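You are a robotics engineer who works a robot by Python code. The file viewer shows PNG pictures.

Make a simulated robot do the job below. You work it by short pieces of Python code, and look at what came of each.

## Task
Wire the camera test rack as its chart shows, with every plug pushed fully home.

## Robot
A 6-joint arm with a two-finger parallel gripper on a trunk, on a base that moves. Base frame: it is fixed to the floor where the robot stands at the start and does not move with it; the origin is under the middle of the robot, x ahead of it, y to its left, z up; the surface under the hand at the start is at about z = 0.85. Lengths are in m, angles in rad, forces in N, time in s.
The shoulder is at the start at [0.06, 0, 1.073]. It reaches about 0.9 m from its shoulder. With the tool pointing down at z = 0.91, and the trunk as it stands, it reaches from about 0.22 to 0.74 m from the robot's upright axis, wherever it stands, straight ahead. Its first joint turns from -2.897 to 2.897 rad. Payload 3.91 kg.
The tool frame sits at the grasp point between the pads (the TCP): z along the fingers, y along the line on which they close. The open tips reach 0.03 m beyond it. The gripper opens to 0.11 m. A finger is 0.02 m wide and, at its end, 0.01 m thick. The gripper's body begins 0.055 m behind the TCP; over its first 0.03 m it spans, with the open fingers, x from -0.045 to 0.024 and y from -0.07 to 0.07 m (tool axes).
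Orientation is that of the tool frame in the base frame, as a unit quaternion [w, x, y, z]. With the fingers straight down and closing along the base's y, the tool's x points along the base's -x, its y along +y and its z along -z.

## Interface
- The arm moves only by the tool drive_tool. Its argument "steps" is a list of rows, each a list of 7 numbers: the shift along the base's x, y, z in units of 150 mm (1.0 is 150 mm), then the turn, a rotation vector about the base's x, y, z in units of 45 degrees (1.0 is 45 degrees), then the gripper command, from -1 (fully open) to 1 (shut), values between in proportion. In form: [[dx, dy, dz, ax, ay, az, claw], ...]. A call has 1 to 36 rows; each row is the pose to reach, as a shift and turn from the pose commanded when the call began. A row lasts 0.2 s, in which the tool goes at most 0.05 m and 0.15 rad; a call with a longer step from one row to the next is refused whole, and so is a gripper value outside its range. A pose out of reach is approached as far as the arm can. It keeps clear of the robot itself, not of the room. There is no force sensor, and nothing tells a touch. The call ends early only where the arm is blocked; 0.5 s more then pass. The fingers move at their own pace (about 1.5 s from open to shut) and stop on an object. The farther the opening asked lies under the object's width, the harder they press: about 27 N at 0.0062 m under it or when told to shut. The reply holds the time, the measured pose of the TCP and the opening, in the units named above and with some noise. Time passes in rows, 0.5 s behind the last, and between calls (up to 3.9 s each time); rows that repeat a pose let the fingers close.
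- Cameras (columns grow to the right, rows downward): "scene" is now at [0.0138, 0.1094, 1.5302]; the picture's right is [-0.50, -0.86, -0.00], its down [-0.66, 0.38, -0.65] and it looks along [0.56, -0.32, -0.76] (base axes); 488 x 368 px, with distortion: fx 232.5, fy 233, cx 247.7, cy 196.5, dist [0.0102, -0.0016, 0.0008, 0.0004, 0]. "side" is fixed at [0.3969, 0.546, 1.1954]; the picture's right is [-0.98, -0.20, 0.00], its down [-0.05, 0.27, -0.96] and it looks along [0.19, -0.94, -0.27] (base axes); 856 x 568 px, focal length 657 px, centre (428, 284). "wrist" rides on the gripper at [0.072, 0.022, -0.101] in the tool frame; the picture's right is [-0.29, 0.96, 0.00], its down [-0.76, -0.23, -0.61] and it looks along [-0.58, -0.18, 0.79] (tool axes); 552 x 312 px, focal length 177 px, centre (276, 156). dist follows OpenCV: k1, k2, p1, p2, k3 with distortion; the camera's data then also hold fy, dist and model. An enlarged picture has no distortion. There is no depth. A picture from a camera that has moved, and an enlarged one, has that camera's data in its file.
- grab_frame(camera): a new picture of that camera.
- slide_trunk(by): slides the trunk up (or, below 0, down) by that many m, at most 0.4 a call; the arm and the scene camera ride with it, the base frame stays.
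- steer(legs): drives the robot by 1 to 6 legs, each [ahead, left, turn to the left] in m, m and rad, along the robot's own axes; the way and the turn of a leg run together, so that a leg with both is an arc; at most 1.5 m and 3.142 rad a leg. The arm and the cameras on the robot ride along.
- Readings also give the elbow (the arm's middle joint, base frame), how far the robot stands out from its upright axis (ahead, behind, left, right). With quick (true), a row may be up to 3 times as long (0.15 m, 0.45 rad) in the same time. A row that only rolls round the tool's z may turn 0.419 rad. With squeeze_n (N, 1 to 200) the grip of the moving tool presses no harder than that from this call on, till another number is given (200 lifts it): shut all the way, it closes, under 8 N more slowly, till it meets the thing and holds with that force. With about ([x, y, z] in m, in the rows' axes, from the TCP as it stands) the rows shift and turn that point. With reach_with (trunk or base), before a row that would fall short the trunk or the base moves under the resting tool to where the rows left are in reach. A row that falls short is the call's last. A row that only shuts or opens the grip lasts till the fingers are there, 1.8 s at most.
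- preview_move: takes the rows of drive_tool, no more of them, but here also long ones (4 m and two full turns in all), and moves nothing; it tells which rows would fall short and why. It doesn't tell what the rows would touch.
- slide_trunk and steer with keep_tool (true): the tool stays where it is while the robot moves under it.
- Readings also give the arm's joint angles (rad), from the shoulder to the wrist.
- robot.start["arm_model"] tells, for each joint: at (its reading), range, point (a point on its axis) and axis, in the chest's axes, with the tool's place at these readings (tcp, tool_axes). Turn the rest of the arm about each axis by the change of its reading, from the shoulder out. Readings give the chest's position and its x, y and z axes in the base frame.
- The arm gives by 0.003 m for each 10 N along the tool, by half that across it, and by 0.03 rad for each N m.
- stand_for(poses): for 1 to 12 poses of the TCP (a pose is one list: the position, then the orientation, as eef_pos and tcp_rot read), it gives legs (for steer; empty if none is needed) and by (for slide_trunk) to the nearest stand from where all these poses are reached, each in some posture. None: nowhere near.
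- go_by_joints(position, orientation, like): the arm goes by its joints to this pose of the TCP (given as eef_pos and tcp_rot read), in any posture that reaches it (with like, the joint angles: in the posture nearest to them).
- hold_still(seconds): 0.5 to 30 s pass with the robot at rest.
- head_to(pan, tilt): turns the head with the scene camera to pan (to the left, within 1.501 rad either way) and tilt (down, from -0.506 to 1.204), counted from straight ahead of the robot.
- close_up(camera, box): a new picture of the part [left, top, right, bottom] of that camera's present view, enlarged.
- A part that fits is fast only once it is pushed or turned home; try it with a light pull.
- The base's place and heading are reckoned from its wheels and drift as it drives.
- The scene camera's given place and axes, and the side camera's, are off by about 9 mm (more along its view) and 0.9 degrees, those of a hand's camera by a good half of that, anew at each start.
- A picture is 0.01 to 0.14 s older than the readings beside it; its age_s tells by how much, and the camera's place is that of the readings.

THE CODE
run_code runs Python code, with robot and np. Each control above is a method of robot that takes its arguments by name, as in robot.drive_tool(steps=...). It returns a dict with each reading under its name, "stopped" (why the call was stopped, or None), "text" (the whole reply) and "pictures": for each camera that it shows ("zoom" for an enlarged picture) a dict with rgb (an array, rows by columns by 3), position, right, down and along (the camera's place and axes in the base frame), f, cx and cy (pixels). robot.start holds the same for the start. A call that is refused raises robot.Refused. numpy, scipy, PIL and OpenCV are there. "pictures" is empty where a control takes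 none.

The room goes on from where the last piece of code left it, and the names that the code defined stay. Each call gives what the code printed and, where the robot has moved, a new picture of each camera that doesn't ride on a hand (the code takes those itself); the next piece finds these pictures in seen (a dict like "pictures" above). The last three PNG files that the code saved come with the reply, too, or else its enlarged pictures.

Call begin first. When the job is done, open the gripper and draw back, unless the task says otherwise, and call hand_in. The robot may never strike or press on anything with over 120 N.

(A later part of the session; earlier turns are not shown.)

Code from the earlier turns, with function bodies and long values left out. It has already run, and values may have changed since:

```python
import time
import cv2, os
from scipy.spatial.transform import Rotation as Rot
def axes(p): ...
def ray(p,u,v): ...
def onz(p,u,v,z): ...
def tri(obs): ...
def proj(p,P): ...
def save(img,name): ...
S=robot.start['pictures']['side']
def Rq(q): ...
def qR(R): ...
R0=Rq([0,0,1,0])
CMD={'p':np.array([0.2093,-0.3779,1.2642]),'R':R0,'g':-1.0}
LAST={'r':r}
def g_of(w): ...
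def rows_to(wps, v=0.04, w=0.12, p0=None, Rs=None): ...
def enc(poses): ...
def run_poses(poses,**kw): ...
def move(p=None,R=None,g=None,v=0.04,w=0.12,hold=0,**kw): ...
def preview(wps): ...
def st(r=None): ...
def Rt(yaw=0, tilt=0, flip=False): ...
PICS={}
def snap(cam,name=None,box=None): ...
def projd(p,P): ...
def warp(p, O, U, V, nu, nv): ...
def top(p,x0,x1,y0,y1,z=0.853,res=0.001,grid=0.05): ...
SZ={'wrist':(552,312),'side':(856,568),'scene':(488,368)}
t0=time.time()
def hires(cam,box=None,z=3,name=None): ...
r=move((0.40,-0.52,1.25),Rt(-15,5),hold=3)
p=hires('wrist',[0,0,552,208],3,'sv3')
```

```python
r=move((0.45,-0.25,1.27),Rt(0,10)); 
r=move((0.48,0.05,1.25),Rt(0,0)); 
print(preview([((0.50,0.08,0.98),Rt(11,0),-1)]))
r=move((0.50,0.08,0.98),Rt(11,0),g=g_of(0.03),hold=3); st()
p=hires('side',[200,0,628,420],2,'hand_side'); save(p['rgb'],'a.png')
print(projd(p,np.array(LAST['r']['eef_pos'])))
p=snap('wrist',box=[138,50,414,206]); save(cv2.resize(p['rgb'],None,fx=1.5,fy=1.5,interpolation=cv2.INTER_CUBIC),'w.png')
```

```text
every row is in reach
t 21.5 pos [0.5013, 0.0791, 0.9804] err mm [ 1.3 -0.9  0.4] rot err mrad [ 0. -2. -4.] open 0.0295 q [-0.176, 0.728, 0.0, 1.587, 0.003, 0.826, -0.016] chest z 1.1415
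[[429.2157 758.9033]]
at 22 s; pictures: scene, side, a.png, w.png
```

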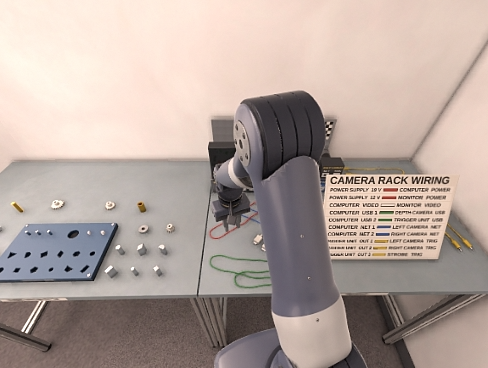

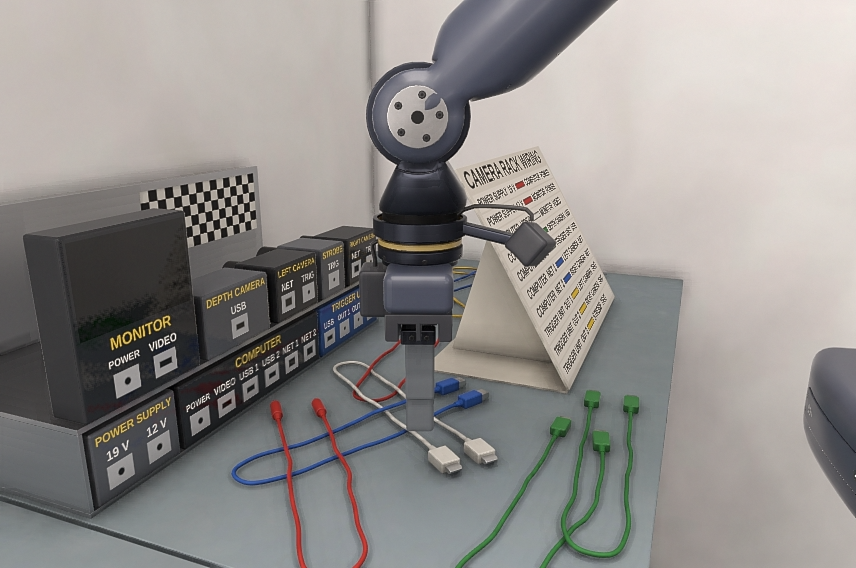

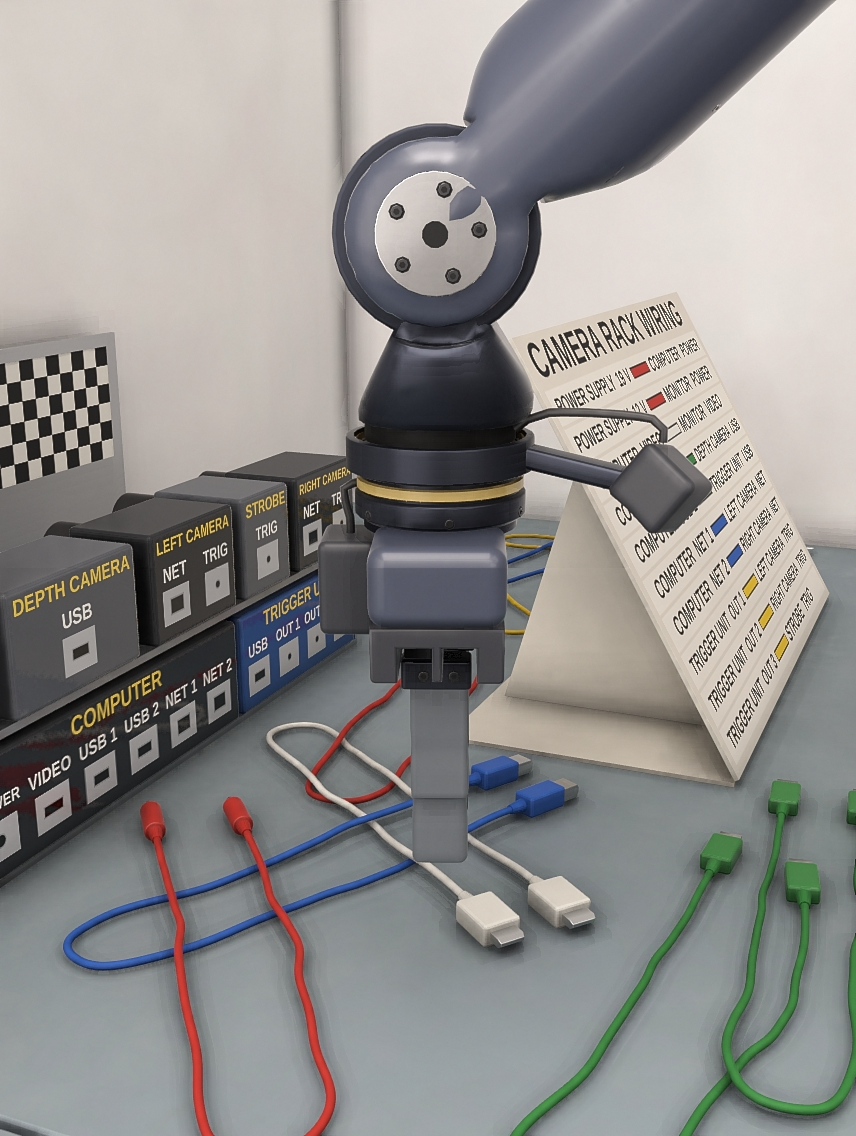

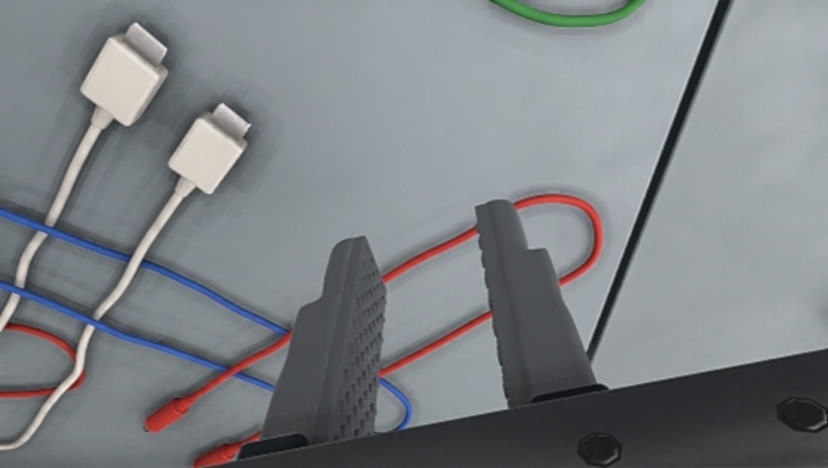

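```python
AM=robot.start['arm_model']
JI=[0,1,3,4,5,6]
JA=np.array([AM['axis'][i] for i in JI],float);JA/=np.linalg.norm(JA,axis=1)[:,None]
JP=np.array([AM['point'][i] for i in JI],float);J0=np.array([AM['at'][i] for i in JI]);JR=np.array([AM['range'][i] for i in JI])
T0=np.eye(4);T0[:3,3]=AM['tcp'];T0[:3,:3]=Rot.from_matrix(np.array(AM['tool_axes']).T).as_matrix()
def rodr(a,t):
    K=np.array([[0,-a[2],a[1]],[a[2],0,-a[0]],[-a[1],a[0],0]]);return np.eye(3)+np.sin(t)*K+(1-np.cos(t))*K@K
def fk(q,chest):
    T=chest.copy();Ts=[];ax=[];pt=[]
    for i in range(6):
        ax.append(T[:3,:3]@JA[i]);pt.append(T[:3,:3]@JP[i]+T[:3,3])
        E=np.eye(4);E[:3,:3]=rodr(JA[i],q[i]-J0[i]);E[:3,3]=JP[i]-E[:3,:3]@JP[i];T=T@E;Ts.append(T)
    return T@T0,Ts,np.array(ax),np.array(pt)
def chestT(r=None):
    r=r or LAST['r'];T=np.eye(4);T[:3,:3]=Rot.from_matrix(np.array(r['chest axes']).T).as_matrix();T[:3,3]=r['chest position'];return T
def qnow(): return np.array(LAST['r']['joint angles'])[JI]
def ik(p,R,q,chest,it=40):
    q=q.copy();Rm=R.as_matrix()
    for _ in range(it):
        T,Ts,ax,pt=fk(q,chest)
        e=np.r_[p-T[:3,3],0.3*Rot.from_matrix(Rm@T[:3,:3].T).as_rotvec()]
        if np.linalg.norm(e)<1e-5: break
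        J=np.vstack([np.cross(ax,T[:3,3]-pt).T,0.3*ax.T])
        dq=J.T@np.linalg.solve(J@J.T+1e-5*np.eye(6),e);m=np.abs(dq).max()
        q=np.clip(q+dq*min(1,0.3/m),JR[:,0],JR[:,1])
    return q,np.linalg.norm(e)
T,Ts,ax,pt=fk(qnow(),chestT());print(T[:3,3],LAST['r']['eef_pos'],pt[2],LAST['r']['elbow'])
a=PICS['sv1'];b=PICS['sv2'];c=PICS['sv3']
# chart corners: top-view coordinates of each survey picture give rays
def ray_from_top(p,x,y,z=0.853): 
    uv=projd(p,np.array([x,y,z]))[0]; return (p,uv[0],uv[1])
print('chart top left',tri([ray_from_top(b,1.0-0.376,0.15-0.374),(S,455,168)]))
print('chart top right',tri([ray_from_top(c,1.0-0.414,-0.2-0.623),(S,540,146)]))
print('chart bot left',tri([ray_from_top(a,0.95-0.567,0.25-0.447),(S,568,392)]))
print('chart bot right',tri([ray_from_top(c,1.0-0.697,-0.2-0.412),(S,616,302)]))
print('base back left',tri([ray_from_top(a,0.95-0.380,0.25-0.483),(S,423,368)]))
print('table far right corner',tri([ray_from_top(c,1.0-0.181,-0.2-0.699)] + [(S,400,256)])[0])
Csc=seen['scene']
for uv in [(197,295),(330,293),(455,290),(212,160),(400,160)]: print('table edge',uv,onz(Csc,*uv,0.85))
for uv in [(683,279),(651,567)]: print('table edge side',uv,onz(S,*uv,0.85))
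save(np.vstack([snap('scene',box=[150,230,488,368])['rgb']]),'a.png')
```

```text
[0.4996 0.0791 0.9782] [0.5013, 0.0791, 0.9804] [0.2767 0.0394 1.4331] [0.2761, 0.0414, 1.4335]
chart top left (array([ 0.5241, -0.2272,  1.1156]), [0.0048434646200643475, 0.004843464620064455])
chart top right (array([ 0.441 , -0.6388,  1.115 ]), [0.0067270707502226175, 0.006727070750222753])
chart bot left (array([ 0.3786, -0.1959,  0.8547]), [0.004321814271555392, 0.0043218142715552915])
chart bot right (array([ 0.2954, -0.6141,  0.8432]), [0.007136716593352213, 0.007136716593352211])
base back left (array([ 0.5634, -0.2308,  0.8567]), [0.004516519829957962, 0.004516519829958115])
table far right corner [ 0.7664 -0.8715  0.8653]
table edge (197, 295) [0.3492 0.2355 0.85  ]
table edge (330, 293) [ 0.2701 -0.1847  0.85  ]
table edge (455, 290) [ 0.2002 -0.5851  0.85  ]
table edge (212, 160) [1.0492 0.1205 0.85  ]
table edge (400, 160) [ 0.8489 -0.8586  0.85  ]
table edge side (683, 279) [ 0.1503 -0.773   0.85  ]
table edge side (651, 567) [0.3132 0.0978 0.85  ]
at 22 s; pictures: a.png
```

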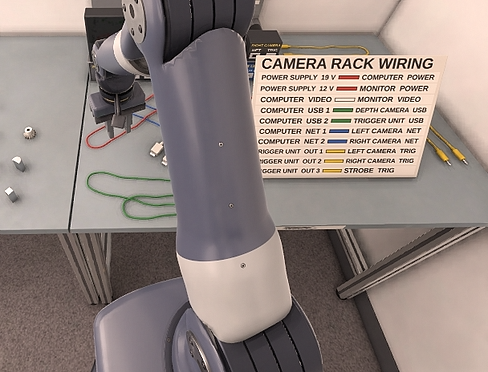

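```python
TWB=np.eye(4);TWB[:3,:3]=Rot.from_euler('z',11.3,degrees=True).as_matrix()
def W2B(p,R): 
    Ti=np.linalg.inv(TWB);return Ti[:3,:3]@np.array(p,float)+Ti[:3,3],Rot.from_matrix(Ti[:3,:3])*R
def B2W(p,R): return TWB[:3,:3]@np.array(p,float)+TWB[:3,3],Rot.from_matrix(TWB[:3,:3])*R
def cur(): return B2W(CMD['p'],CMD['R'])
def boxpts(lo,hi,s=0.01):
    g=[np.linspace(lo[i],hi[i],max(2,int(np.ceil((hi[i]-lo[i])/s))+1)) for i in range(3)]
    P=np.stack(np.meshgrid(*g,indexing='ij'),-1).reshape(-1,3)
    on=np.any(np.isclose(P,lo)|np.isclose(P,hi),axis=1);return P[on]
HANDP=np.vstack([boxpts([-0.026,-0.072,-0.112],[0.026,0.072,-0.053],0.015),boxpts([-0.046,-0.035,-0.108],[-0.024,0.035,-0.062],0.015)])
CAMP=np.vstack([boxpts([0.062,0.003,-0.135],[0.106,0.047,-0.092],0.015),boxpts([0.03,0.005,-0.145],[0.08,0.03,-0.115],0.015)])
def fingp(w): 
    a=np.vstack([boxpts([-0.01,w/2,0.004],[0.01,w/2+0.010,0.03],0.01),boxpts([-0.01,w/2,-0.055],[0.01,w/2+0.017,0.004],0.015)]);return np.vstack([a,a*[1,-1,1]])
def sph(a,b,r0,r1,n): return [np.r_[a+(b-a)*s,r0+(r1-r0)*s] for s in np.linspace(0,1,n)]
LINKS={1:np.array(sph(JP[1],JP[2],0.075,0.065,8)),
       3:np.array(sph(JP[3]-JA[3]*0.10,JP[4]-JA[3]*0.05,0.055,0.044,14)+sph(JP[4]-JA[4]*0.015,JP[4]+JA[4]*0.015,0.042,0.042,3)),
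       5:np.array(sph(T0[:3,3]-T0[:3,2]*0.17,T0[:3,3]-T0[:3,2]*0.115,0.036,0.038,4))}
def sd_box(P,lo,hi):
    d=np.maximum(np.array(lo)-P,P-np.array(hi));return np.linalg.norm(np.maximum(d,0),axis=1)+np.minimum(d.max(1),0)
def sd_prism(P,poly,v0,v1):
    Q=P[:,[0,2]];poly=np.array(poly,float);dm=np.full(len(P),9.);ins=np.ones(len(P),bool)
    for a,b in zip(poly,np.roll(poly,-1,0)):
        e=b-a;t=np.clip((Q-a)@e/(e@e),0,1);dm=np.minimum(dm,np.linalg.norm(Q-a-t[:,None]*e,axis=1));ins&=(e[0]*(Q[:,1]-a[1])-e[1]*(Q[:,0]-a[0]))>=0
    d2=np.where(ins,-dm,dm);dv=np.maximum(v0-P[:,1],P[:,1]-v1);d=np.c_[d2,dv]
    return np.linalg.norm(np.maximum(d,0),axis=1)+np.minimum(d.max(1),0)
ENV=dict(uf=0.742,zt=0.85,vl=0.292,vr=-0.29,ztop=1.02,mon=(0.155,0.29,1.10),uw=0.99,vw=-0.745)
def obst(P):
    E=ENV
    return {'chart':np.minimum.reduce([sd_prism(P,[(0.405,0.85),(0.415,0.85),(0.563,1.114),(0.555,1.12)],-0.545,-0.117),sd_prism(P,[(0.41,0.85),(0.56,0.85),(0.515,1.035)],-0.545,-0.117),sd_box(P,(0.41,-0.545,0.8),(0.60,-0.117,0.856))]),
      'rack':np.minimum.reduce([sd_box(P,(E['uf'],E['vr'],0.8),(0.99,E['vl'],E['ztop'])),sd_box(P,(E['uf'],E['mon'][0],0.8),(0.83,E['mon'][1],E['mon'][2])),sd_box(P,(0.92,E['vr'],0.8),(0.99,E['vl'],1.13))]),
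      'wall':np.minimum(E['uw']-P[:,0],P[:,1]-E['vw']),'table':sd_box(P,(0.295,-0.73,0.8),(1.0,1.5,E['zt']))}
def clear(q,chestW,w):
    T,Ts,ax,pt=fk(q,chestW);out={}
    parts={'arm':np.vstack([np.c_[L[:,:3]@Ts[k][:3,:3].T+Ts[k][:3,3],L[:,3]] for k,L in LINKS.items()])}
    for n,Pp in (('hand',HANDP),('cam',CAMP),('fing',fingp(w))): parts[n]=np.c_[Pp@T[:3,:3].T+T[:3,3],np.zeros(len(Pp))]
    for n,Pp in parts.items():
        for o,d in obst(Pp[:,:3]).items(): out[n+'-'+o]=float((d-Pp[:,3]).min())
    return out
def check(wps,q=None,chestW=None,start=None,w=None,verbose=True):
    # wps in table frame: (p,R[,opening]); returns worst clearances, ik error, last q
    q=qnow() if q is None else q; chestW=TWB@chestT() if chestW is None else chestW
    p0,Rs=cur() if start is None else start; w0=(1-CMD['g'])*0.055 if w is None else w
    worst={};emax=0;dq=0;lim=9
    for wp in wps:
        if len(wp)>2 and wp[2] is not None: w0=wp[2]
        for p,R,_ in rows_to([(wp[0],wp[1],0)],0.02,0.1,p0,Rs):
            qn,e=ik(p,R,q,chestW);dq=max(dq,np.abs(qn-q).max());q=qn;emax=max(emax,e);lim=min(lim,np.minimum(q-JR[:,0],JR[:,1]-q).min())
            for k,d in clear(q,chestW,w0).items(): worst[k]=min(worst.get(k,9),d)
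        p0,Rs=np.array(wp[0],float),wp[1]
    if verbose: print('  check: ikerr %.4f dq %.2f lim %.2f'%(emax,dq,lim),{k:round(v*1000) for k,v in sorted(worst.items(),key=lambda x:x[1])[:4] if v<0.05},'q',np.round(q,2))
    return dict(worst=worst,e=emax,q=q,dq=dq,lim=lim)
def RT(yaw=0,tilt=0,spin=0,roll=0):
    return Rot.from_euler('z',yaw,degrees=True)*Rot.from_euler('x',roll,degrees=True)*Rot.from_euler('y',-tilt,degrees=True)*R0*Rot.from_euler('z',spin,degrees=True)
def go(wps,v=0.04,wr=0.12,hold=2,margin=0.008,ignore=(),quiet=False,**kw):
    c=check(wps,verbose=False)
    bad={k:round(d*1000,1) for k,d in c['worst'].items() if d<(margin if not k.startswith('fing') else min(margin,0.003)) and k not in ignore}
    if bad or c['e']>0.002 or c['dq']>0.6: raise RuntimeError('unsafe path %s ikerr %.4f dq %.2f q %s'%(bad,c['e'],c['dq'],np.round(c['q'],2)))
    g=CMD['g'];L=[]
    for wp in wps:
        if len(wp)>2 and wp[2] is not None: g=g_of(wp[2])
        L.append((*W2B(wp[0],wp[1]),g))
    ps=rows_to(L,v,wr);ps+=[ps[-1]]*hold
    r=run_poses(ps,**kw)
    if not quiet: stw()
    if r['stopped']: raise RuntimeError('stopped')
    return r
def stw(r=None):
    r=r or LAST['r'];p,R=B2W(r['eef_pos'],Rq(r['tcp_rot']));pc,Rc=cur()
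    print('t',r['t'],'W',np.round(p,4),'err mm',np.round((p-pc)*1000,1),'mrad',np.round((R*Rc.inv()).as_rotvec()*1000),'open',r['opening'],'chest',r['chest position'][2])
CAL=[((0.62,0.22,0.97),RT(0,30),0.11),((0.62,0.12,0.95),RT(25,25)),((0.60,0.10,1.0),RT(-30,35)),((0.66,0.02,0.94),RT(0,25)),((0.58,0.15,1.10),RT(-10,35)),
     ((0.60,0.15,1.05),RT(0,45,70)),((0.62,0.15,1.02),RT(0,60,140)),((0.60,0.15,1.05),RT(0,45,0)),((0.60,0.15,1.05),RT(0,45,-70)),((0.62,0.15,1.02),RT(0,60,-140))]
q=qnow();s=cur();print(s[0])
for wp in CAL:
    c=check([wp],q=q,start=s,w=0.11);q=c['q'];s=(np.array(wp[0]),wp[1])
```

```text
[0.4746 0.1764 0.98  ]
  check: ikerr 0.0000 dq 0.17 lim 1.09 {} q [-0.23  0.91  1.37 -0.52  0.43  0.85]
  check: ikerr 0.0000 dq 0.26 lim 1.16 {} q [ 0.05  0.9   1.44  0.32  0.4  -0.56]
  check: ikerr 0.0000 dq 0.29 lim 1.10 {} q [-0.12  0.79  1.53 -0.9   0.58  1.56]
  check: ikerr 0.0000 dq 0.31 lim 1.09 {} q [ 0.18  0.97  1.33 -0.01  0.41  0.03]
  check: ikerr 0.0000 dq 0.09 lim 1.08 {} q [-0.17  0.55  1.57 -0.59  0.57  0.98]
  check: ikerr 0.0000 dq 0.24 lim 0.19 {} q [-0.14  0.65  1.68 -1.36  0.24  2.82]
  check: ikerr 0.6525 dq 0.19 lim 0.00 {} q [-0.15  0.8   1.73 -2.49  0.5   3.  ]
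  check: ikerr 0.6289 dq 0.23 lim 0.00 {} q [-0.14  0.65  1.68 -1.36  0.24  1.6 ]
  check: ikerr 0.0000 dq 0.09 lim 0.97 {} q [-0.14  0.65  1.68 -1.36  0.24  0.37]
  check: ikerr 0.0000 dq 0.12 lim 0.37 {} q [-0.15  0.8   1.73 -2.49  0.51  0.29]
at 22 s; pictures: none, as the robot has not moved
```

```python
CAL=[((0.62,0.22,0.97),RT(0,30),0.11),((0.62,0.12,0.95),RT(25,25)),((0.60,0.10,1.0),RT(-30,35)),((0.66,0.02,0.94),RT(0,25)),((0.58,0.15,1.10),RT(-10,30))]
for i,wp in enumerate(CAL):
    go([wp],hold=6)
    p=hires('wrist',[0,0,552,208],3,'c%d'%i)
    Rt_=Rq(p['tcp_rot']).as_matrix()
    print('   cam in tool',Rt_.T@(p['position']-p['eef_pos']), (Rt_.T@axes(p)).T.ravel())
im=np.vstack([PICS['c%d'%i]['rgb'][::-1,::-1] for i in (0,3)]);save(im,'a.png')
```

```text
t 24.0 W [0.6198 0.2208 0.9699] err mm [-0.2  0.8 -0.1] mrad [-4.  3.  3.] open 0.1099 chest 1.1417
   cam in tool [ 0.0717  0.0205 -0.0998] [-0.2935  0.956   0.0004 -0.7589 -0.2327 -0.6082 -0.5814 -0.1788  0.7938]
t 26.1 W [0.6199 0.1198 0.9498] err mm [-0.1 -0.2 -0.2] mrad [-0. -2. -3.] open 0.1099 chest 1.1417
   cam in tool [ 0.0709  0.021  -0.102 ] [-0.2917  0.9565  0.0012 -0.7595 -0.2307 -0.6082 -0.5815 -0.1784  0.7938]
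t 29.2 W [0.6005 0.0996 1.0008] err mm [ 0.5 -0.4  0.8] mrad [3. 5. 1.] open 0.1099 chest 1.1417
   cam in tool [ 0.0713  0.0207 -0.1008] [-0.2907  0.9568 -0.0009 -0.7588 -0.2311 -0.6091 -0.583  -0.1765  0.7931]
t 31.5 W [0.6598 0.0189 0.9383] err mm [-0.2 -1.1 -1.7] mrad [-0.  3.  2.] open 0.1099 chest 1.1427
   cam in tool [ 0.0711  0.0213 -0.1009] [-0.2882  0.9576  0.0003 -0.7593 -0.2284 -0.6093 -0.5834 -0.1759  0.7929]
t 34.0 W [0.5788 0.1496 1.1   ] err mm [-1.2 -0.4 -0. ] mrad [-0. -1. -1.] open 0.1099 chest 1.1427
   cam in tool [ 0.0707  0.0212 -0.1014] [-0.2905  0.9569 -0.001  -0.7592 -0.2311 -0.6085 -0.5825 -0.176   0.7936]
at 34 s; pictures: scene, side, a.png
```

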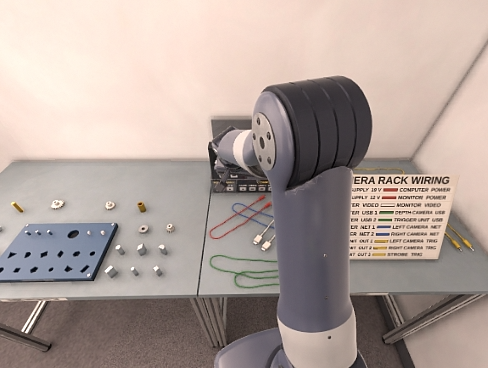

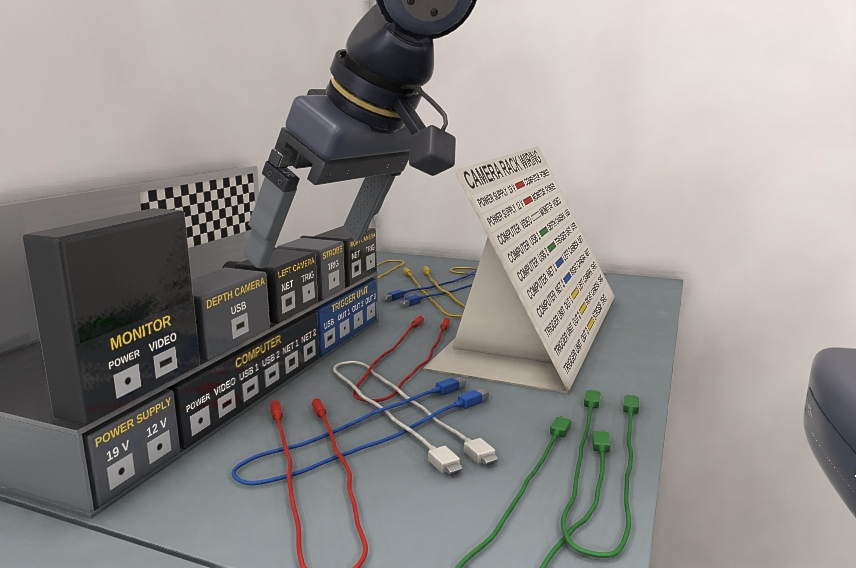

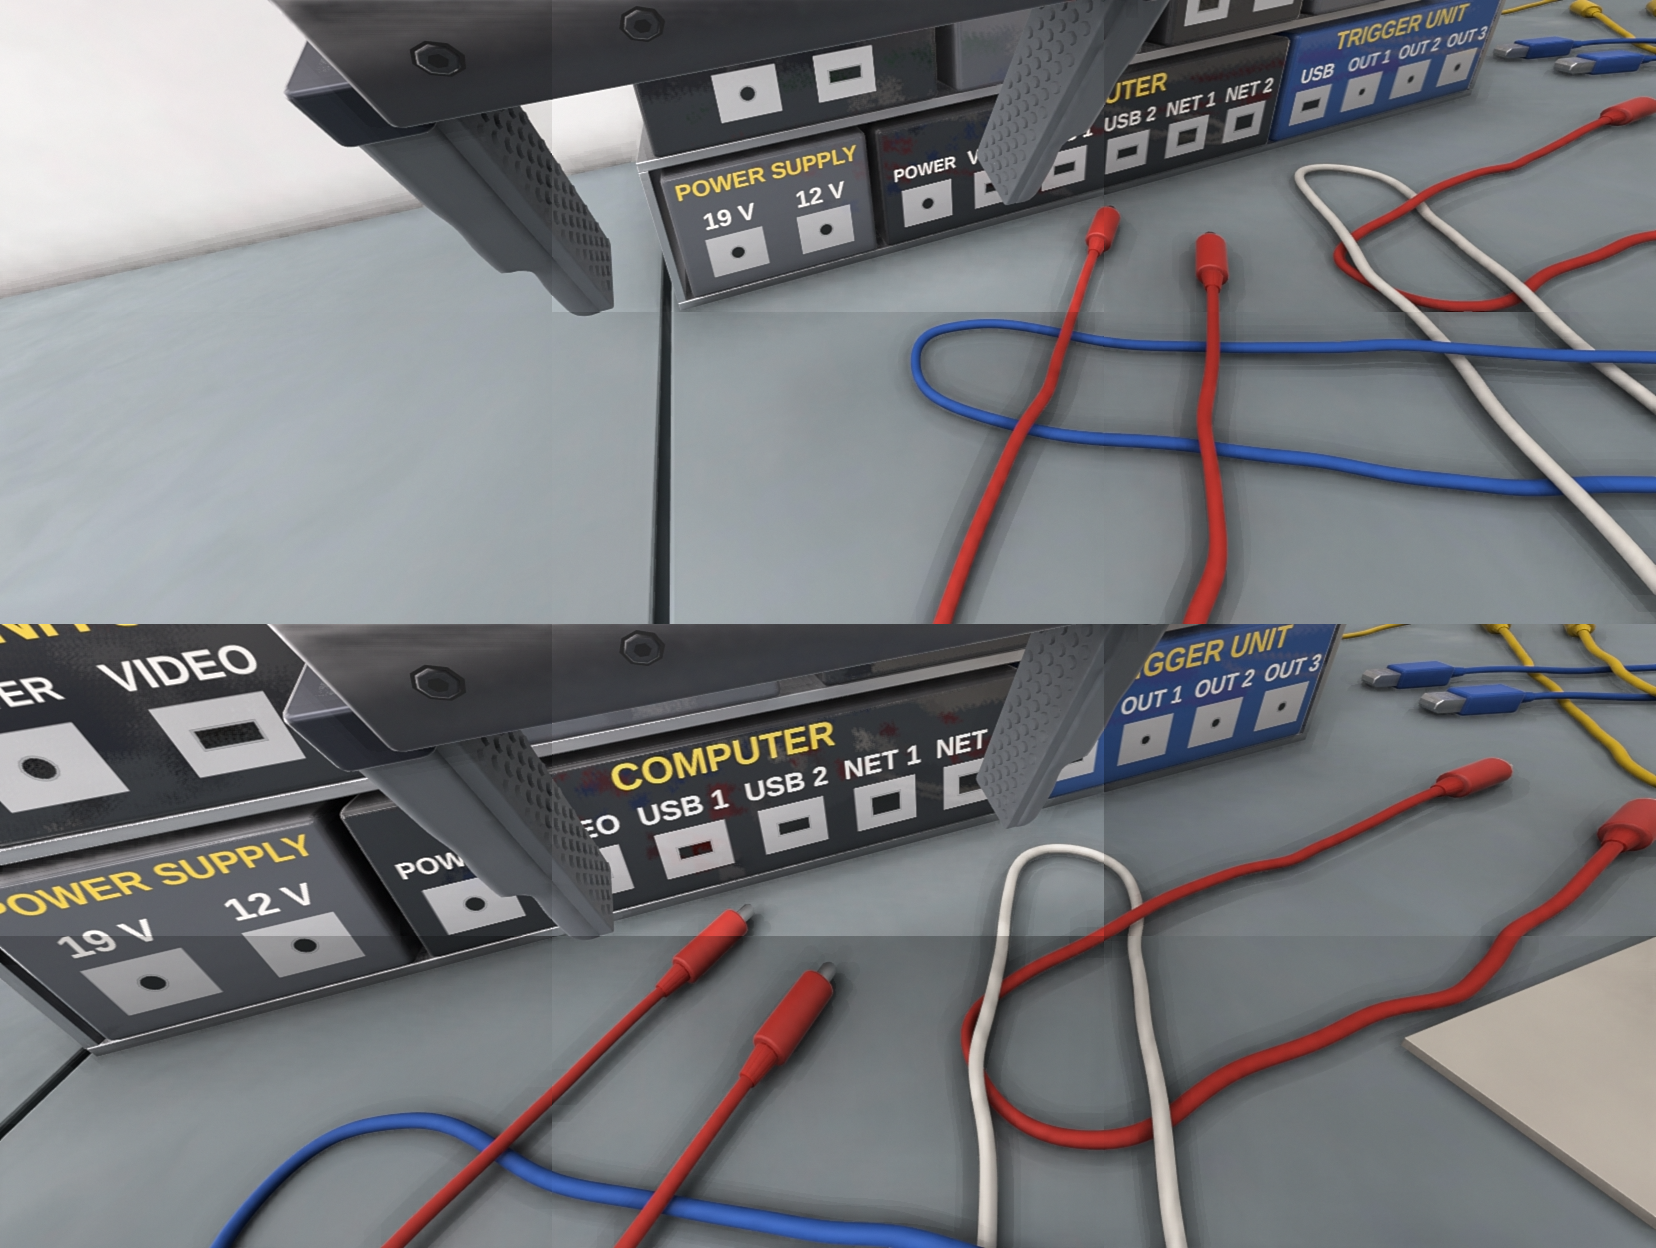

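```python
CAL2=[((0.62,0.15,1.06),RT(0,30,60)),((0.64,0.12,1.04),RT(0,30,0)),((0.62,0.15,1.06),RT(0,40,-70)),((0.62,0.12,1.04),RT(-10,60,-150)),((0.62,0.15,1.06),RT(0,40,-70)),((0.65,0.02,1.03),RT(-25,30,0)),((0.66,-0.03,1.04),RT(-45,25,0))]
for i,wp in enumerate(CAL2):
    go([wp],hold=6)
    if i==4: continue
    p=hires('wrist',[0,0,552,208],3,'d%d'%i)
    Rc=CMD['R'].as_matrix()
    print('   cam in cmd tool',Rc.T@(p['position']-CMD['p']), (Rc.T@axes(p)).T.ravel())
im=np.vstack([np.hstack([cv2.resize(PICS['d%d'%i]['rgb'][::-1,::-1],None,fx=0.4,fy=0.4,interpolation=cv2.INTER_AREA) for i in row]) for row in ((0,1),(2,3),(5,6))]);save(im,'a.png')
```

```text
t 36.9 W [0.62   0.1489 1.0598] err mm [ 0.  -1.1 -0.2] mrad [ 0. -1.  0.] open 0.1099 chest 1.1427
   cam in cmd tool [ 0.0706  0.0222 -0.1006] [-0.2914  0.9566 -0.0004 -0.7589 -0.2314 -0.6087 -0.5825 -0.1771  0.7933]
t 40.0 W [0.6408 0.1196 1.0399] err mm [ 0.8 -0.4 -0.1] mrad [ 2. -1.  3.] open 0.1099 chest 1.1427
   cam in cmd tool [ 0.0705  0.0205 -0.101 ] [-0.2901  0.957  -0.0019 -0.7605 -0.2318 -0.6065 -0.5809 -0.1745  0.795 ]
t 43.5 W [0.6202 0.15   1.0599] err mm [ 0.2  0.  -0.1] mrad [ 3. -1.  2.] open 0.1099 chest 1.1427
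   cam in cmd tool [ 0.0722  0.0216 -0.1008] [-0.2912  0.9566 -0.0021 -0.7566 -0.2317 -0.6115 -0.5854 -0.1765  0.7912]
t 47.2 W [0.6204 0.1213 1.0401] err mm [0.4 1.3 0.1] mrad [-0. -1. -3.] open 0.1099 chest 1.1427
   cam in cmd tool [ 0.0725  0.021  -0.1002] [-0.292   0.9565 -0.0015 -0.7605 -0.2331 -0.6062 -0.5801 -0.1758  0.7953]
t 50.9 W [0.6199 0.1497 1.0622] err mm [-0.1 -0.3  2.2] mrad [-2. -3.  1.] open 0.1099 chest 1.1427
t 55.0 W [0.6501 0.0194 1.031 ] err mm [ 0.1 -0.6  1. ] mrad [-0.  2.  6.] open 0.1099 chest 1.1427
   cam in cmd tool [ 0.0713  0.021  -0.1014] [-0.2855  0.9583 -0.0022 -0.7621 -0.2285 -0.6058 -0.5812 -0.1713  0.7956]
t 56.9 W [ 0.6594 -0.0311  1.0404] err mm [-0.6 -1.1  0.4] mrad [-2.  3.  8.] open 0.1099 chest 1.1427
   cam in cmd tool [ 0.0708  0.021  -0.1013] [-0.2846  0.9587  0.0003 -0.7617 -0.2259 -0.6072 -0.582  -0.173   0.7945]
at 57 s; pictures: scene, side, a.png
```

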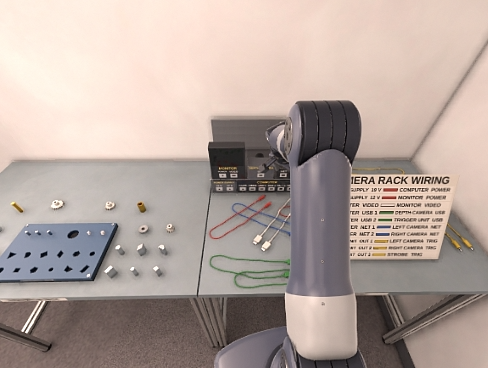

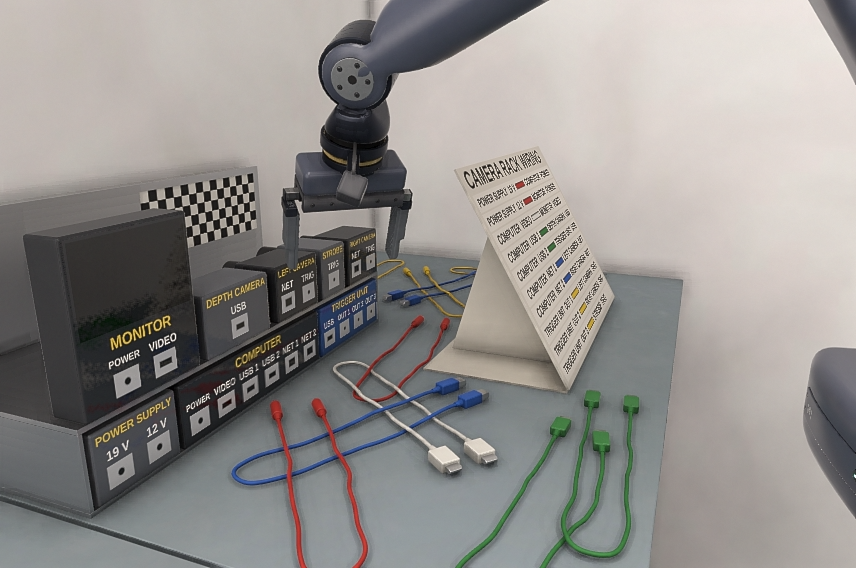

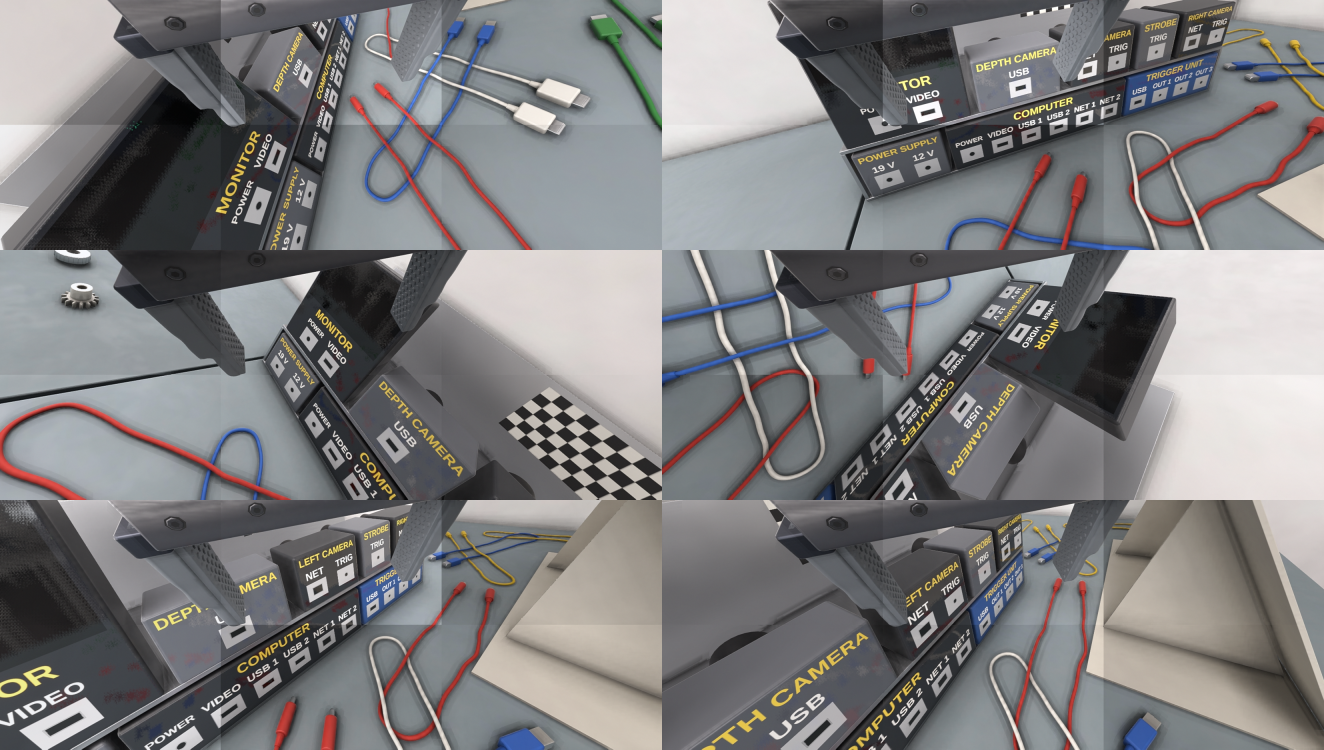

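```python
def T_of(p): 
    T=np.eye(4);T[:3,:3]=Rot.from_matrix(axes(p)).as_matrix();T[:3,3]=p['position'];return T
def withT(p,T):
    q=dict(p);q['position']=T[:3,3].copy();q['right'],q['down'],q['along']=T[:3,0].copy(),T[:3,1].copy(),T[:3,2].copy();return q
def X6(x):
    T=np.eye(4);T[:3,:3]=Rot.from_rotvec(x[3:6]).as_matrix();T[:3,3]=x[:3];return T
DC={'wrist':np.eye(4),'scene':np.eye(4)}
SIDEW={'T':TWB@T_of(S)}
def toW(p):
    if p.get('inW'): return p
    q=withT(p,SIDEW['T'] if p['cam']=='side' else p.get('TWB',TWB)@T_of(p)@DC[p['cam']]);q['inW']=True;return q
def face(p,v0=0.31,v1=-0.31,z0=0.84,z1=1.02,u=0.744,res=0.0005):
    return warp(toW(p),(u,v0,z1),(0,-res,0),(0,0,-res),int(round((v0-v1)/res)),int(round((z1-z0)/res)))
go([((0.58,0.12,1.15),RT(0,20))])
sd=hires('side',[60,230,420,520],4,'side0')
save(np.vstack([face(PICS[n]) for n in ('d1','c3','side0')]),'a.png')
```

```text
t 59.2 W [0.5808 0.1182 1.1485] err mm [ 0.8 -1.8 -1.5] mrad [-2. -3.  2.] open 0.1099 chest 1.1427
at 59 s; pictures: scene, side, a.png
```

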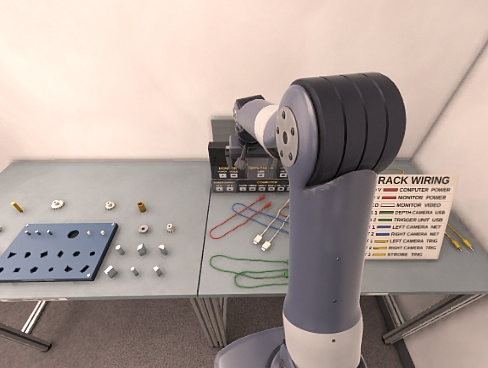

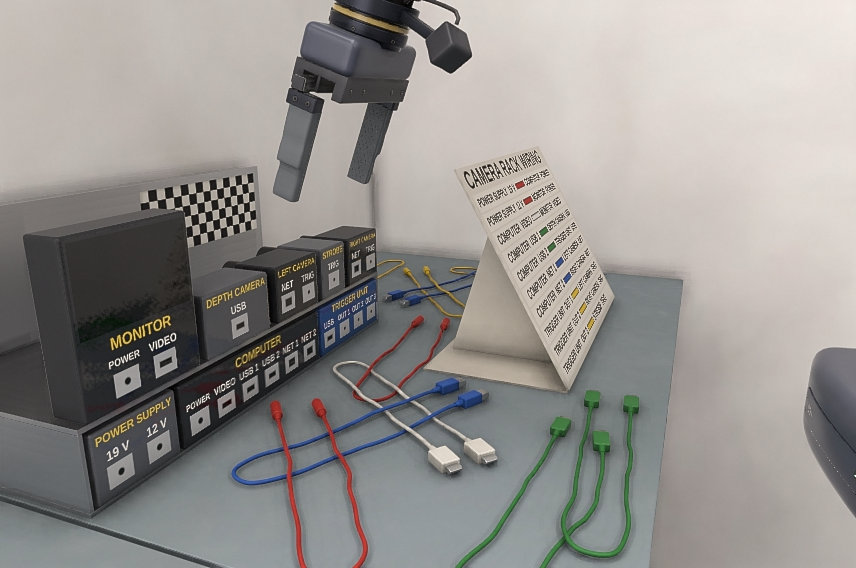

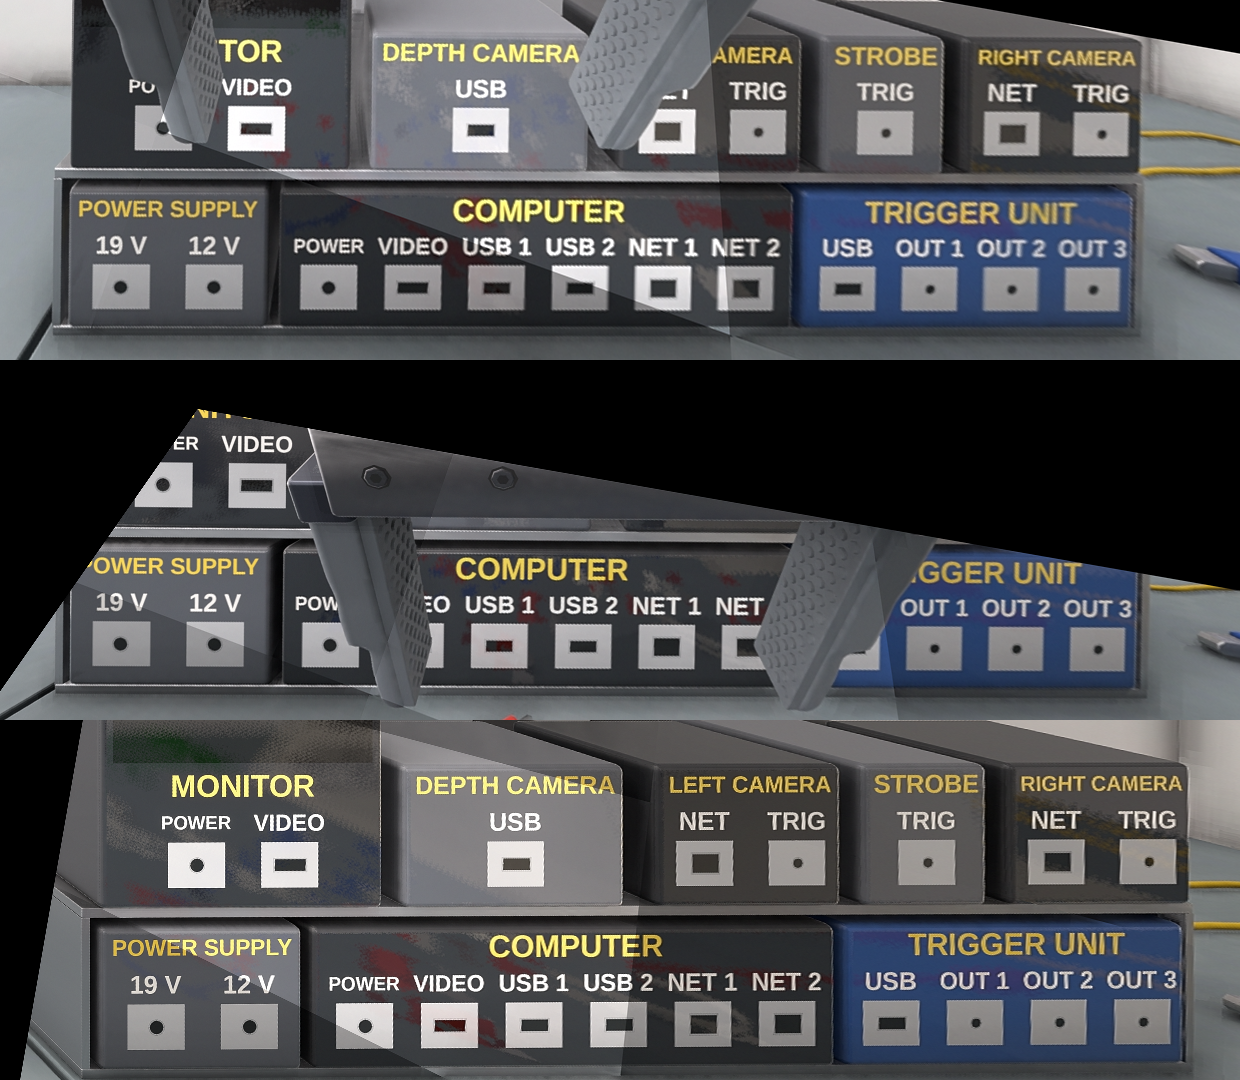

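```python
from scipy.optimize import least_squares
from scipy.ndimage import gaussian_filter1d, map_coordinates
SOCK={}
for n,v,k in [('19V',.2495,'dc'),('12V',.203,'dc'),('CPOW',.1455,'dc'),('CVID',.104,'vid'),('USB1',.062,'usb'),('USB2',.020,'usb'),('NET1',-.0215,'net'),('NET2',-.0625,'net'),('TUSB',-.114,'usb'),('OUT1',-.1545,'trig'),('OUT2',-.1955,'trig'),('OUT3',-.236,'trig')]: SOCK[n]=dict(c=np.array([0.744,v,0.876]),k=k,row=0)
for n,v,k in [('MPOW',.2285,'dc'),('MVID',.182,'vid'),('DUSB',.0695,'usb'),('LNET',-.0235,'net'),('LTRIG',-.069,'trig'),('STROBE',-.1325,'trig'),('RNET',-.1955,'net'),('RTRIG',-.2405,'trig')]: SOCK[n]=dict(c=np.array([0.744,v,0.955]),k=k,row=1)
PL=[0.0283,0.022]
HOLE={'dc':(0.007,0.007),'trig':(0.005,0.005),'vid':(0.015,0.006),'usb':(0.0135,0.006),'net':(0.013,0.009)}
def corners(n,c=None,pl=None):
    c=SOCK[n]['c'] if c is None else c;w,h=(PL if pl is None else pl)
    return c+np.array([[0,w/2,h/2],[0,-w/2,h/2],[0,-w/2,-h/2],[0,w/2,-h/2]])
def find_plate(p,n,search=0.007,res=0.0002,minscore=0.75):
    c=SOCK[n]['c'];uv=projd(p,corners(n));H,W=p['rgb'].shape[:2]
    if uv.min()<4 or uv[:,0].max()>W-4 or uv[:,1].max()>H-4: return None
    hw=int((PL[0]/2+0.0025+search)/res);hh=int((PL[1]/2+0.0025+search)/res)
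    O=c+[0,hw*res,hh*res];g=warp(p,O,(0,-res,0),(0,0,-res),2*hw+1,2*hh+1).astype(np.float32)[...,:2].mean(2)
    g=np.log(g+40)
    tw=int((PL[0]/2+0.002)/res);th=int((PL[1]/2+0.002)/res);yy,xx=np.mgrid[-th:th+1,-tw:tw+1]*res
    t=((abs(xx)<PL[0]/2)&(abs(yy)<PL[1]/2)).astype(np.float32);a,b=HOLE[SOCK[n]['k']]
    t[(np.hypot(xx,yy)<a/2) if a==b else ((abs(xx)<a/2)&(abs(yy)<b/2))]=0
    m=cv2.matchTemplate(g,cv2.GaussianBlur(t,(0,0),1.5),cv2.TM_CCOEFF_NORMED);_,s,_,loc=cv2.minMaxLoc(m)
    if s<minscore: return None
    cx,cy=loc[0]+tw,loc[1]+th;L=[];rng=int(0.0014/res)
    for horiz,sg in ((1,-1),(0,1),(1,1),(0,-1)):
        half=(PL[1] if horiz else PL[0])/2/res;ln=(PL[0] if horiz else PL[1])/2/res*0.85
        ts=np.linspace(-ln,ln,25);ds=np.arange(-rng-3,rng+4)+half
        A,B=np.meshgrid(ts,ds*sg,indexing='ij');X,Y=(cx+A,cy+B) if horiz else (cx+B,cy+A)
        pr=np.exp(map_coordinates(gaussian_filter1d(g,2,axis=1 if horiz else 0),[Y,X],order=1,mode='nearest'));d=-gaussian_filter1d(pr,1.2,axis=1,order=1)
        i=d[:,3:-3].argmax(1)+3;k=np.arange(len(i));y0,y1,y2=d[k,i-1],d[k,i],d[k,i+1]
        e=(ds[i]+np.clip(0.5*(y0-y2)/(y0-2*y1+y2-1e-9),-1,1))*sg
        ok=np.ones(len(e),bool)
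        for _ in range(3):
            co=np.polyfit(ts[ok],e[ok],1);rs=abs(np.polyval(co,ts)-e);ok=rs<max(0.5,2.5*np.median(rs))
        if (rs<1.0).mean()<0.85 or abs(co[0])>0.06: return None
        L.append(np.array([co[0],-1,co[1]]) if horiz else np.array([-1,co[0],co[1]]))
    out=[]
    for i in range(4):
        h=np.cross(L[i-1],L[i]);x,y=h[:2]/h[2];out.append(O+np.array([0,-(cx+x)*res,-(cy+y)*res]))
    return projd(p,np.array(out))
# first pose of the side camera from the rectified picture
sw=toW(PICS['side0'])
o={'19V':(156,1027),'CPOW':(365,1026),'NET1':(703,1024),'OUT3':(1143,1022),'MPOW':(197,865),'DUSB':(516,864),'RTRIG':(1149,862)}
uv=projd(sw,np.array([[0.744,0.31-0.0005*a,1.02-0.0005*(b-720)] for a,b in o.values()]));P=np.array([SOCK[n]['c'] for n in o])
s=least_squares(lambda x:np.r_[(projd(withT(sw,SIDEW['T']@X6(x)),P)-uv).ravel(),x[:3]/0.003,x[3:]/0.005],np.zeros(6));print(s.x,np.abs(s.fun).max())
SIDEW['T']=SIDEW['T']@X6(s.x)
VIEWS=['c0','c1','c2','c3','c4','d0','d1','d2','d3','d5','d6','side0']
def detect_all(search):
    OBS={}
    for vn in VIEWS:
        p=toW(PICS[vn]) if vn not in VP else withT(PICS[vn],VP[vn]);OBS[vn]={}
        for n in SOCK:
            uv=find_plate(p,n,search)
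            if uv is not None: OBS[vn][n]=uv
        print(vn,list(OBS[vn]))
    return OBS
VP={};OBS=detect_all(0.009)
```

```text
[-0.0059 -0.0015 -0.0092 -0.002  -0.0043  0.0079] 3.075011099563772
c0 ['19V', '12V', 'CPOW', 'USB2', 'NET1', 'NET2', 'TUSB', 'OUT1', 'OUT2', 'OUT3', 'MPOW', 'MVID']
c1 ['19V', '12V', 'CPOW', 'CVID', 'USB2', 'NET1', 'NET2', 'TUSB', 'OUT1']
c2 ['12V', 'CPOW', 'CVID', 'USB1', 'USB2', 'NET1', 'TUSB', 'OUT1', 'MPOW', 'MVID', 'DUSB', 'LNET', 'LTRIG', 'RNET']
c3 ['19V', '12V', 'USB1', 'USB2', 'NET1', 'OUT1', 'OUT2', 'OUT3', 'MVID']
c4 ['19V', '12V', 'CPOW', 'CVID', 'USB2', 'NET1', 'NET2', 'MPOW', 'MVID', 'DUSB', 'LNET', 'RNET']
d0 ['12V', 'CPOW', 'CVID', 'USB1', 'MPOW', 'MVID', 'DUSB', 'LNET']
d1 ['19V', '12V', 'CPOW', 'CVID', 'USB1', 'USB2', 'NET2', 'TUSB', 'OUT1', 'OUT2', 'OUT3', 'MVID', 'DUSB', 'LTRIG', 'STROBE', 'RNET', 'RTRIG']
d2 ['CPOW', 'CVID', 'MPOW', 'MVID', 'DUSB']
d3 ['MPOW', 'MVID', 'DUSB']
d5 ['CVID', 'USB1', 'USB2', 'NET1', 'NET2', 'TUSB', 'OUT1', 'LNET', 'LTRIG', 'STROBE']
d6 ['USB2', 'NET1', 'NET2', 'LNET', 'LTRIG', 'STROBE', 'RNET']
side0 ['19V', '12V', 'CPOW', 'CVID', 'USB1', 'USB2', 'NET1', 'NET2', 'TUSB', 'OUT1', 'OUT3', 'MPOW', 'MVID', 'DUSB', 'LNET', 'LTRIG', 'STROBE', 'RNET']
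at 59 s; pictures: none, as the robot has not moved
```

```python
NS=list(SOCK)
def unpack(x):
    d={};i=0
    for k,n in (('v',20),('z',2),('u',2),('pl',2),('rot',3),('dc',6),('side',6),('view',6*(len(VIEWS)-1))):
        d[k]=x[i:i+n];i+=n
    return d
def ba_poses(d):
    G=np.eye(4);G[:3,:3]=Rot.from_rotvec(d['rot']).as_matrix();c=np.array([0.744,0,0.9]);G[:3,3]=c-G[:3,:3]@c
    Ts={}
    for j,vn in enumerate(VIEWS):
        p=PICS[vn]
        Ts[vn]=SIDE0@X6(d['side']) if p['cam']=='side' else G@TWB@T_of(p)@X6(d['dc'])@X6(d['view'][6*j:6*j+6])
    return G,Ts
def ba_res(x,split=False):
    d=unpack(x);G,Ts=ba_poses(d);out={}
    for vn in VIEWS:
        p=withT(PICS[vn],Ts[vn]);ns=list(OBS[vn])
        P=np.vstack([corners(n,np.array([d['u'][SOCK[n]['row']],d['v'][NS.index(n)],d['z'][SOCK[n]['row']]]),d['pl']) for n in ns])
        out[vn]=(projd(p,P)-np.vstack([OBS[vn][n] for n in ns])).ravel()
    if split: return out
    vw=d['view'].reshape(-1,6)
    return np.concatenate([np.concatenate(list(out.values()))/0.5,(vw[:,:3]/0.0006).ravel(),(vw[:,3:]/0.002).ravel(),d['dc'][:3]/0.005,d['dc'][3:]/0.01,d['rot'][:2]/0.002])
SIDE0=SIDEW['T'].copy()
x0=np.r_[[SOCK[n]['c'][1] for n in NS],0.876,0.955,0.744,0.744,PL,np.zeros(3+6+6+6*(len(VIEWS)-1))]
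s=least_squares(ba_res,x0,loss='soft_l1',f_scale=1.5,x_scale=0.001);d=unpack(s.x)
for k in d: print(k,np.round(d[k].reshape(-1,6) if k=='view' else d[k],4))
print({k:(round(float(np.sqrt(np.mean(v**2))),2),round(float(abs(v).max()),1)) for k,v in ba_res(s.x,True).items()})
cov=np.linalg.inv(s.jac.T@s.jac);sd=unpack(np.sqrt(np.diag(cov)));print('sd',sd['dc'],sd['z'],sd['u'],sd['rot'],sd['side'])
print(np.diff(d['v']))
```

```text
v [ 0.2445  0.1985  0.1415  0.0995  0.0576  0.0156 -0.0264 -0.0683 -0.1203 -0.1623 -0.204  -0.2461  0.2245  0.1785  0.0667 -0.0272 -0.0733 -0.1381 -0.203
 -0.2491]
z [0.8771 0.956 ]
u [0.7406 0.7405]
pl [0.0282 0.0223]
rot [-0.0002 -0.001  -0.0116]
dc [-0.0029 -0.0004 -0.0026  0.0009 -0.0042 -0.0122]
side [-0.006   0.001   0.005   0.0038  0.0126 -0.0038]
view [[-0.0003  0.0004 -0.0002  0.0001  0.0023  0.    ]
 [-0.      0.      0.0006 -0.      0.0009  0.0004]
 [ 0.0007 -0.0002  0.0002  0.0014  0.0014 -0.0002]
 [ 0.0004 -0.0001 -0.0006 -0.0003 -0.0008  0.0004]
 [ 0.0004 -0.001  -0.      0.0006 -0.0001 -0.0004]
 [-0.0005  0.0001 -0.0005  0.     -0.0007  0.0003]
 [ 0.0004  0.0001 -0.0006 -0.0006 -0.0003 -0.0006]
 [-0.0007 -0.0004 -0.0001  0.0011 -0.0018 -0.0003]
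 [ 0.      0.0003 -0.     -0.0004  0.0001 -0.    ]
 [-0.0007  0.0005  0.0005 -0.0008 -0.0008  0.0006]
 [ 0.0001  0.      0.0006 -0.001  -0.0001 -0.0005]]
{'c0': (0.11, 0.3), 'c1': (0.18, 0.5), 'c2': (0.12, 0.4), 'c3': (0.09, 0.3), 'c4': (0.14, 0.5), 'd0': (0.14, 0.4), 'd1': (0.11, 0.4), 'd2': (0.16, 0.3), 'd3': (0.14, 0.2), 'd5': (0.13, 0.4), 'd6': (0.19, 0.5), 'side0': (0.14, 0.4)}
sd [0.0004 0.0007 0.0009 0.0012 0.0018 0.0019] [0.0011 0.001 ] [0.0009 0.0009] [0.0013 0.0014 0.0022] [0.0009 0.0011 0.0016 0.0006 0.0006 0.0011]
[-0.046  -0.057  -0.042  -0.0419 -0.042  -0.0419 -0.042  -0.0519 -0.042  -0.0417 -0.0421  0.4706 -0.046  -0.1118 -0.0939 -0.046  -0.0649 -0.0649 -0.0461]
at 59 s; pictures: none, as the robot has not moved
```

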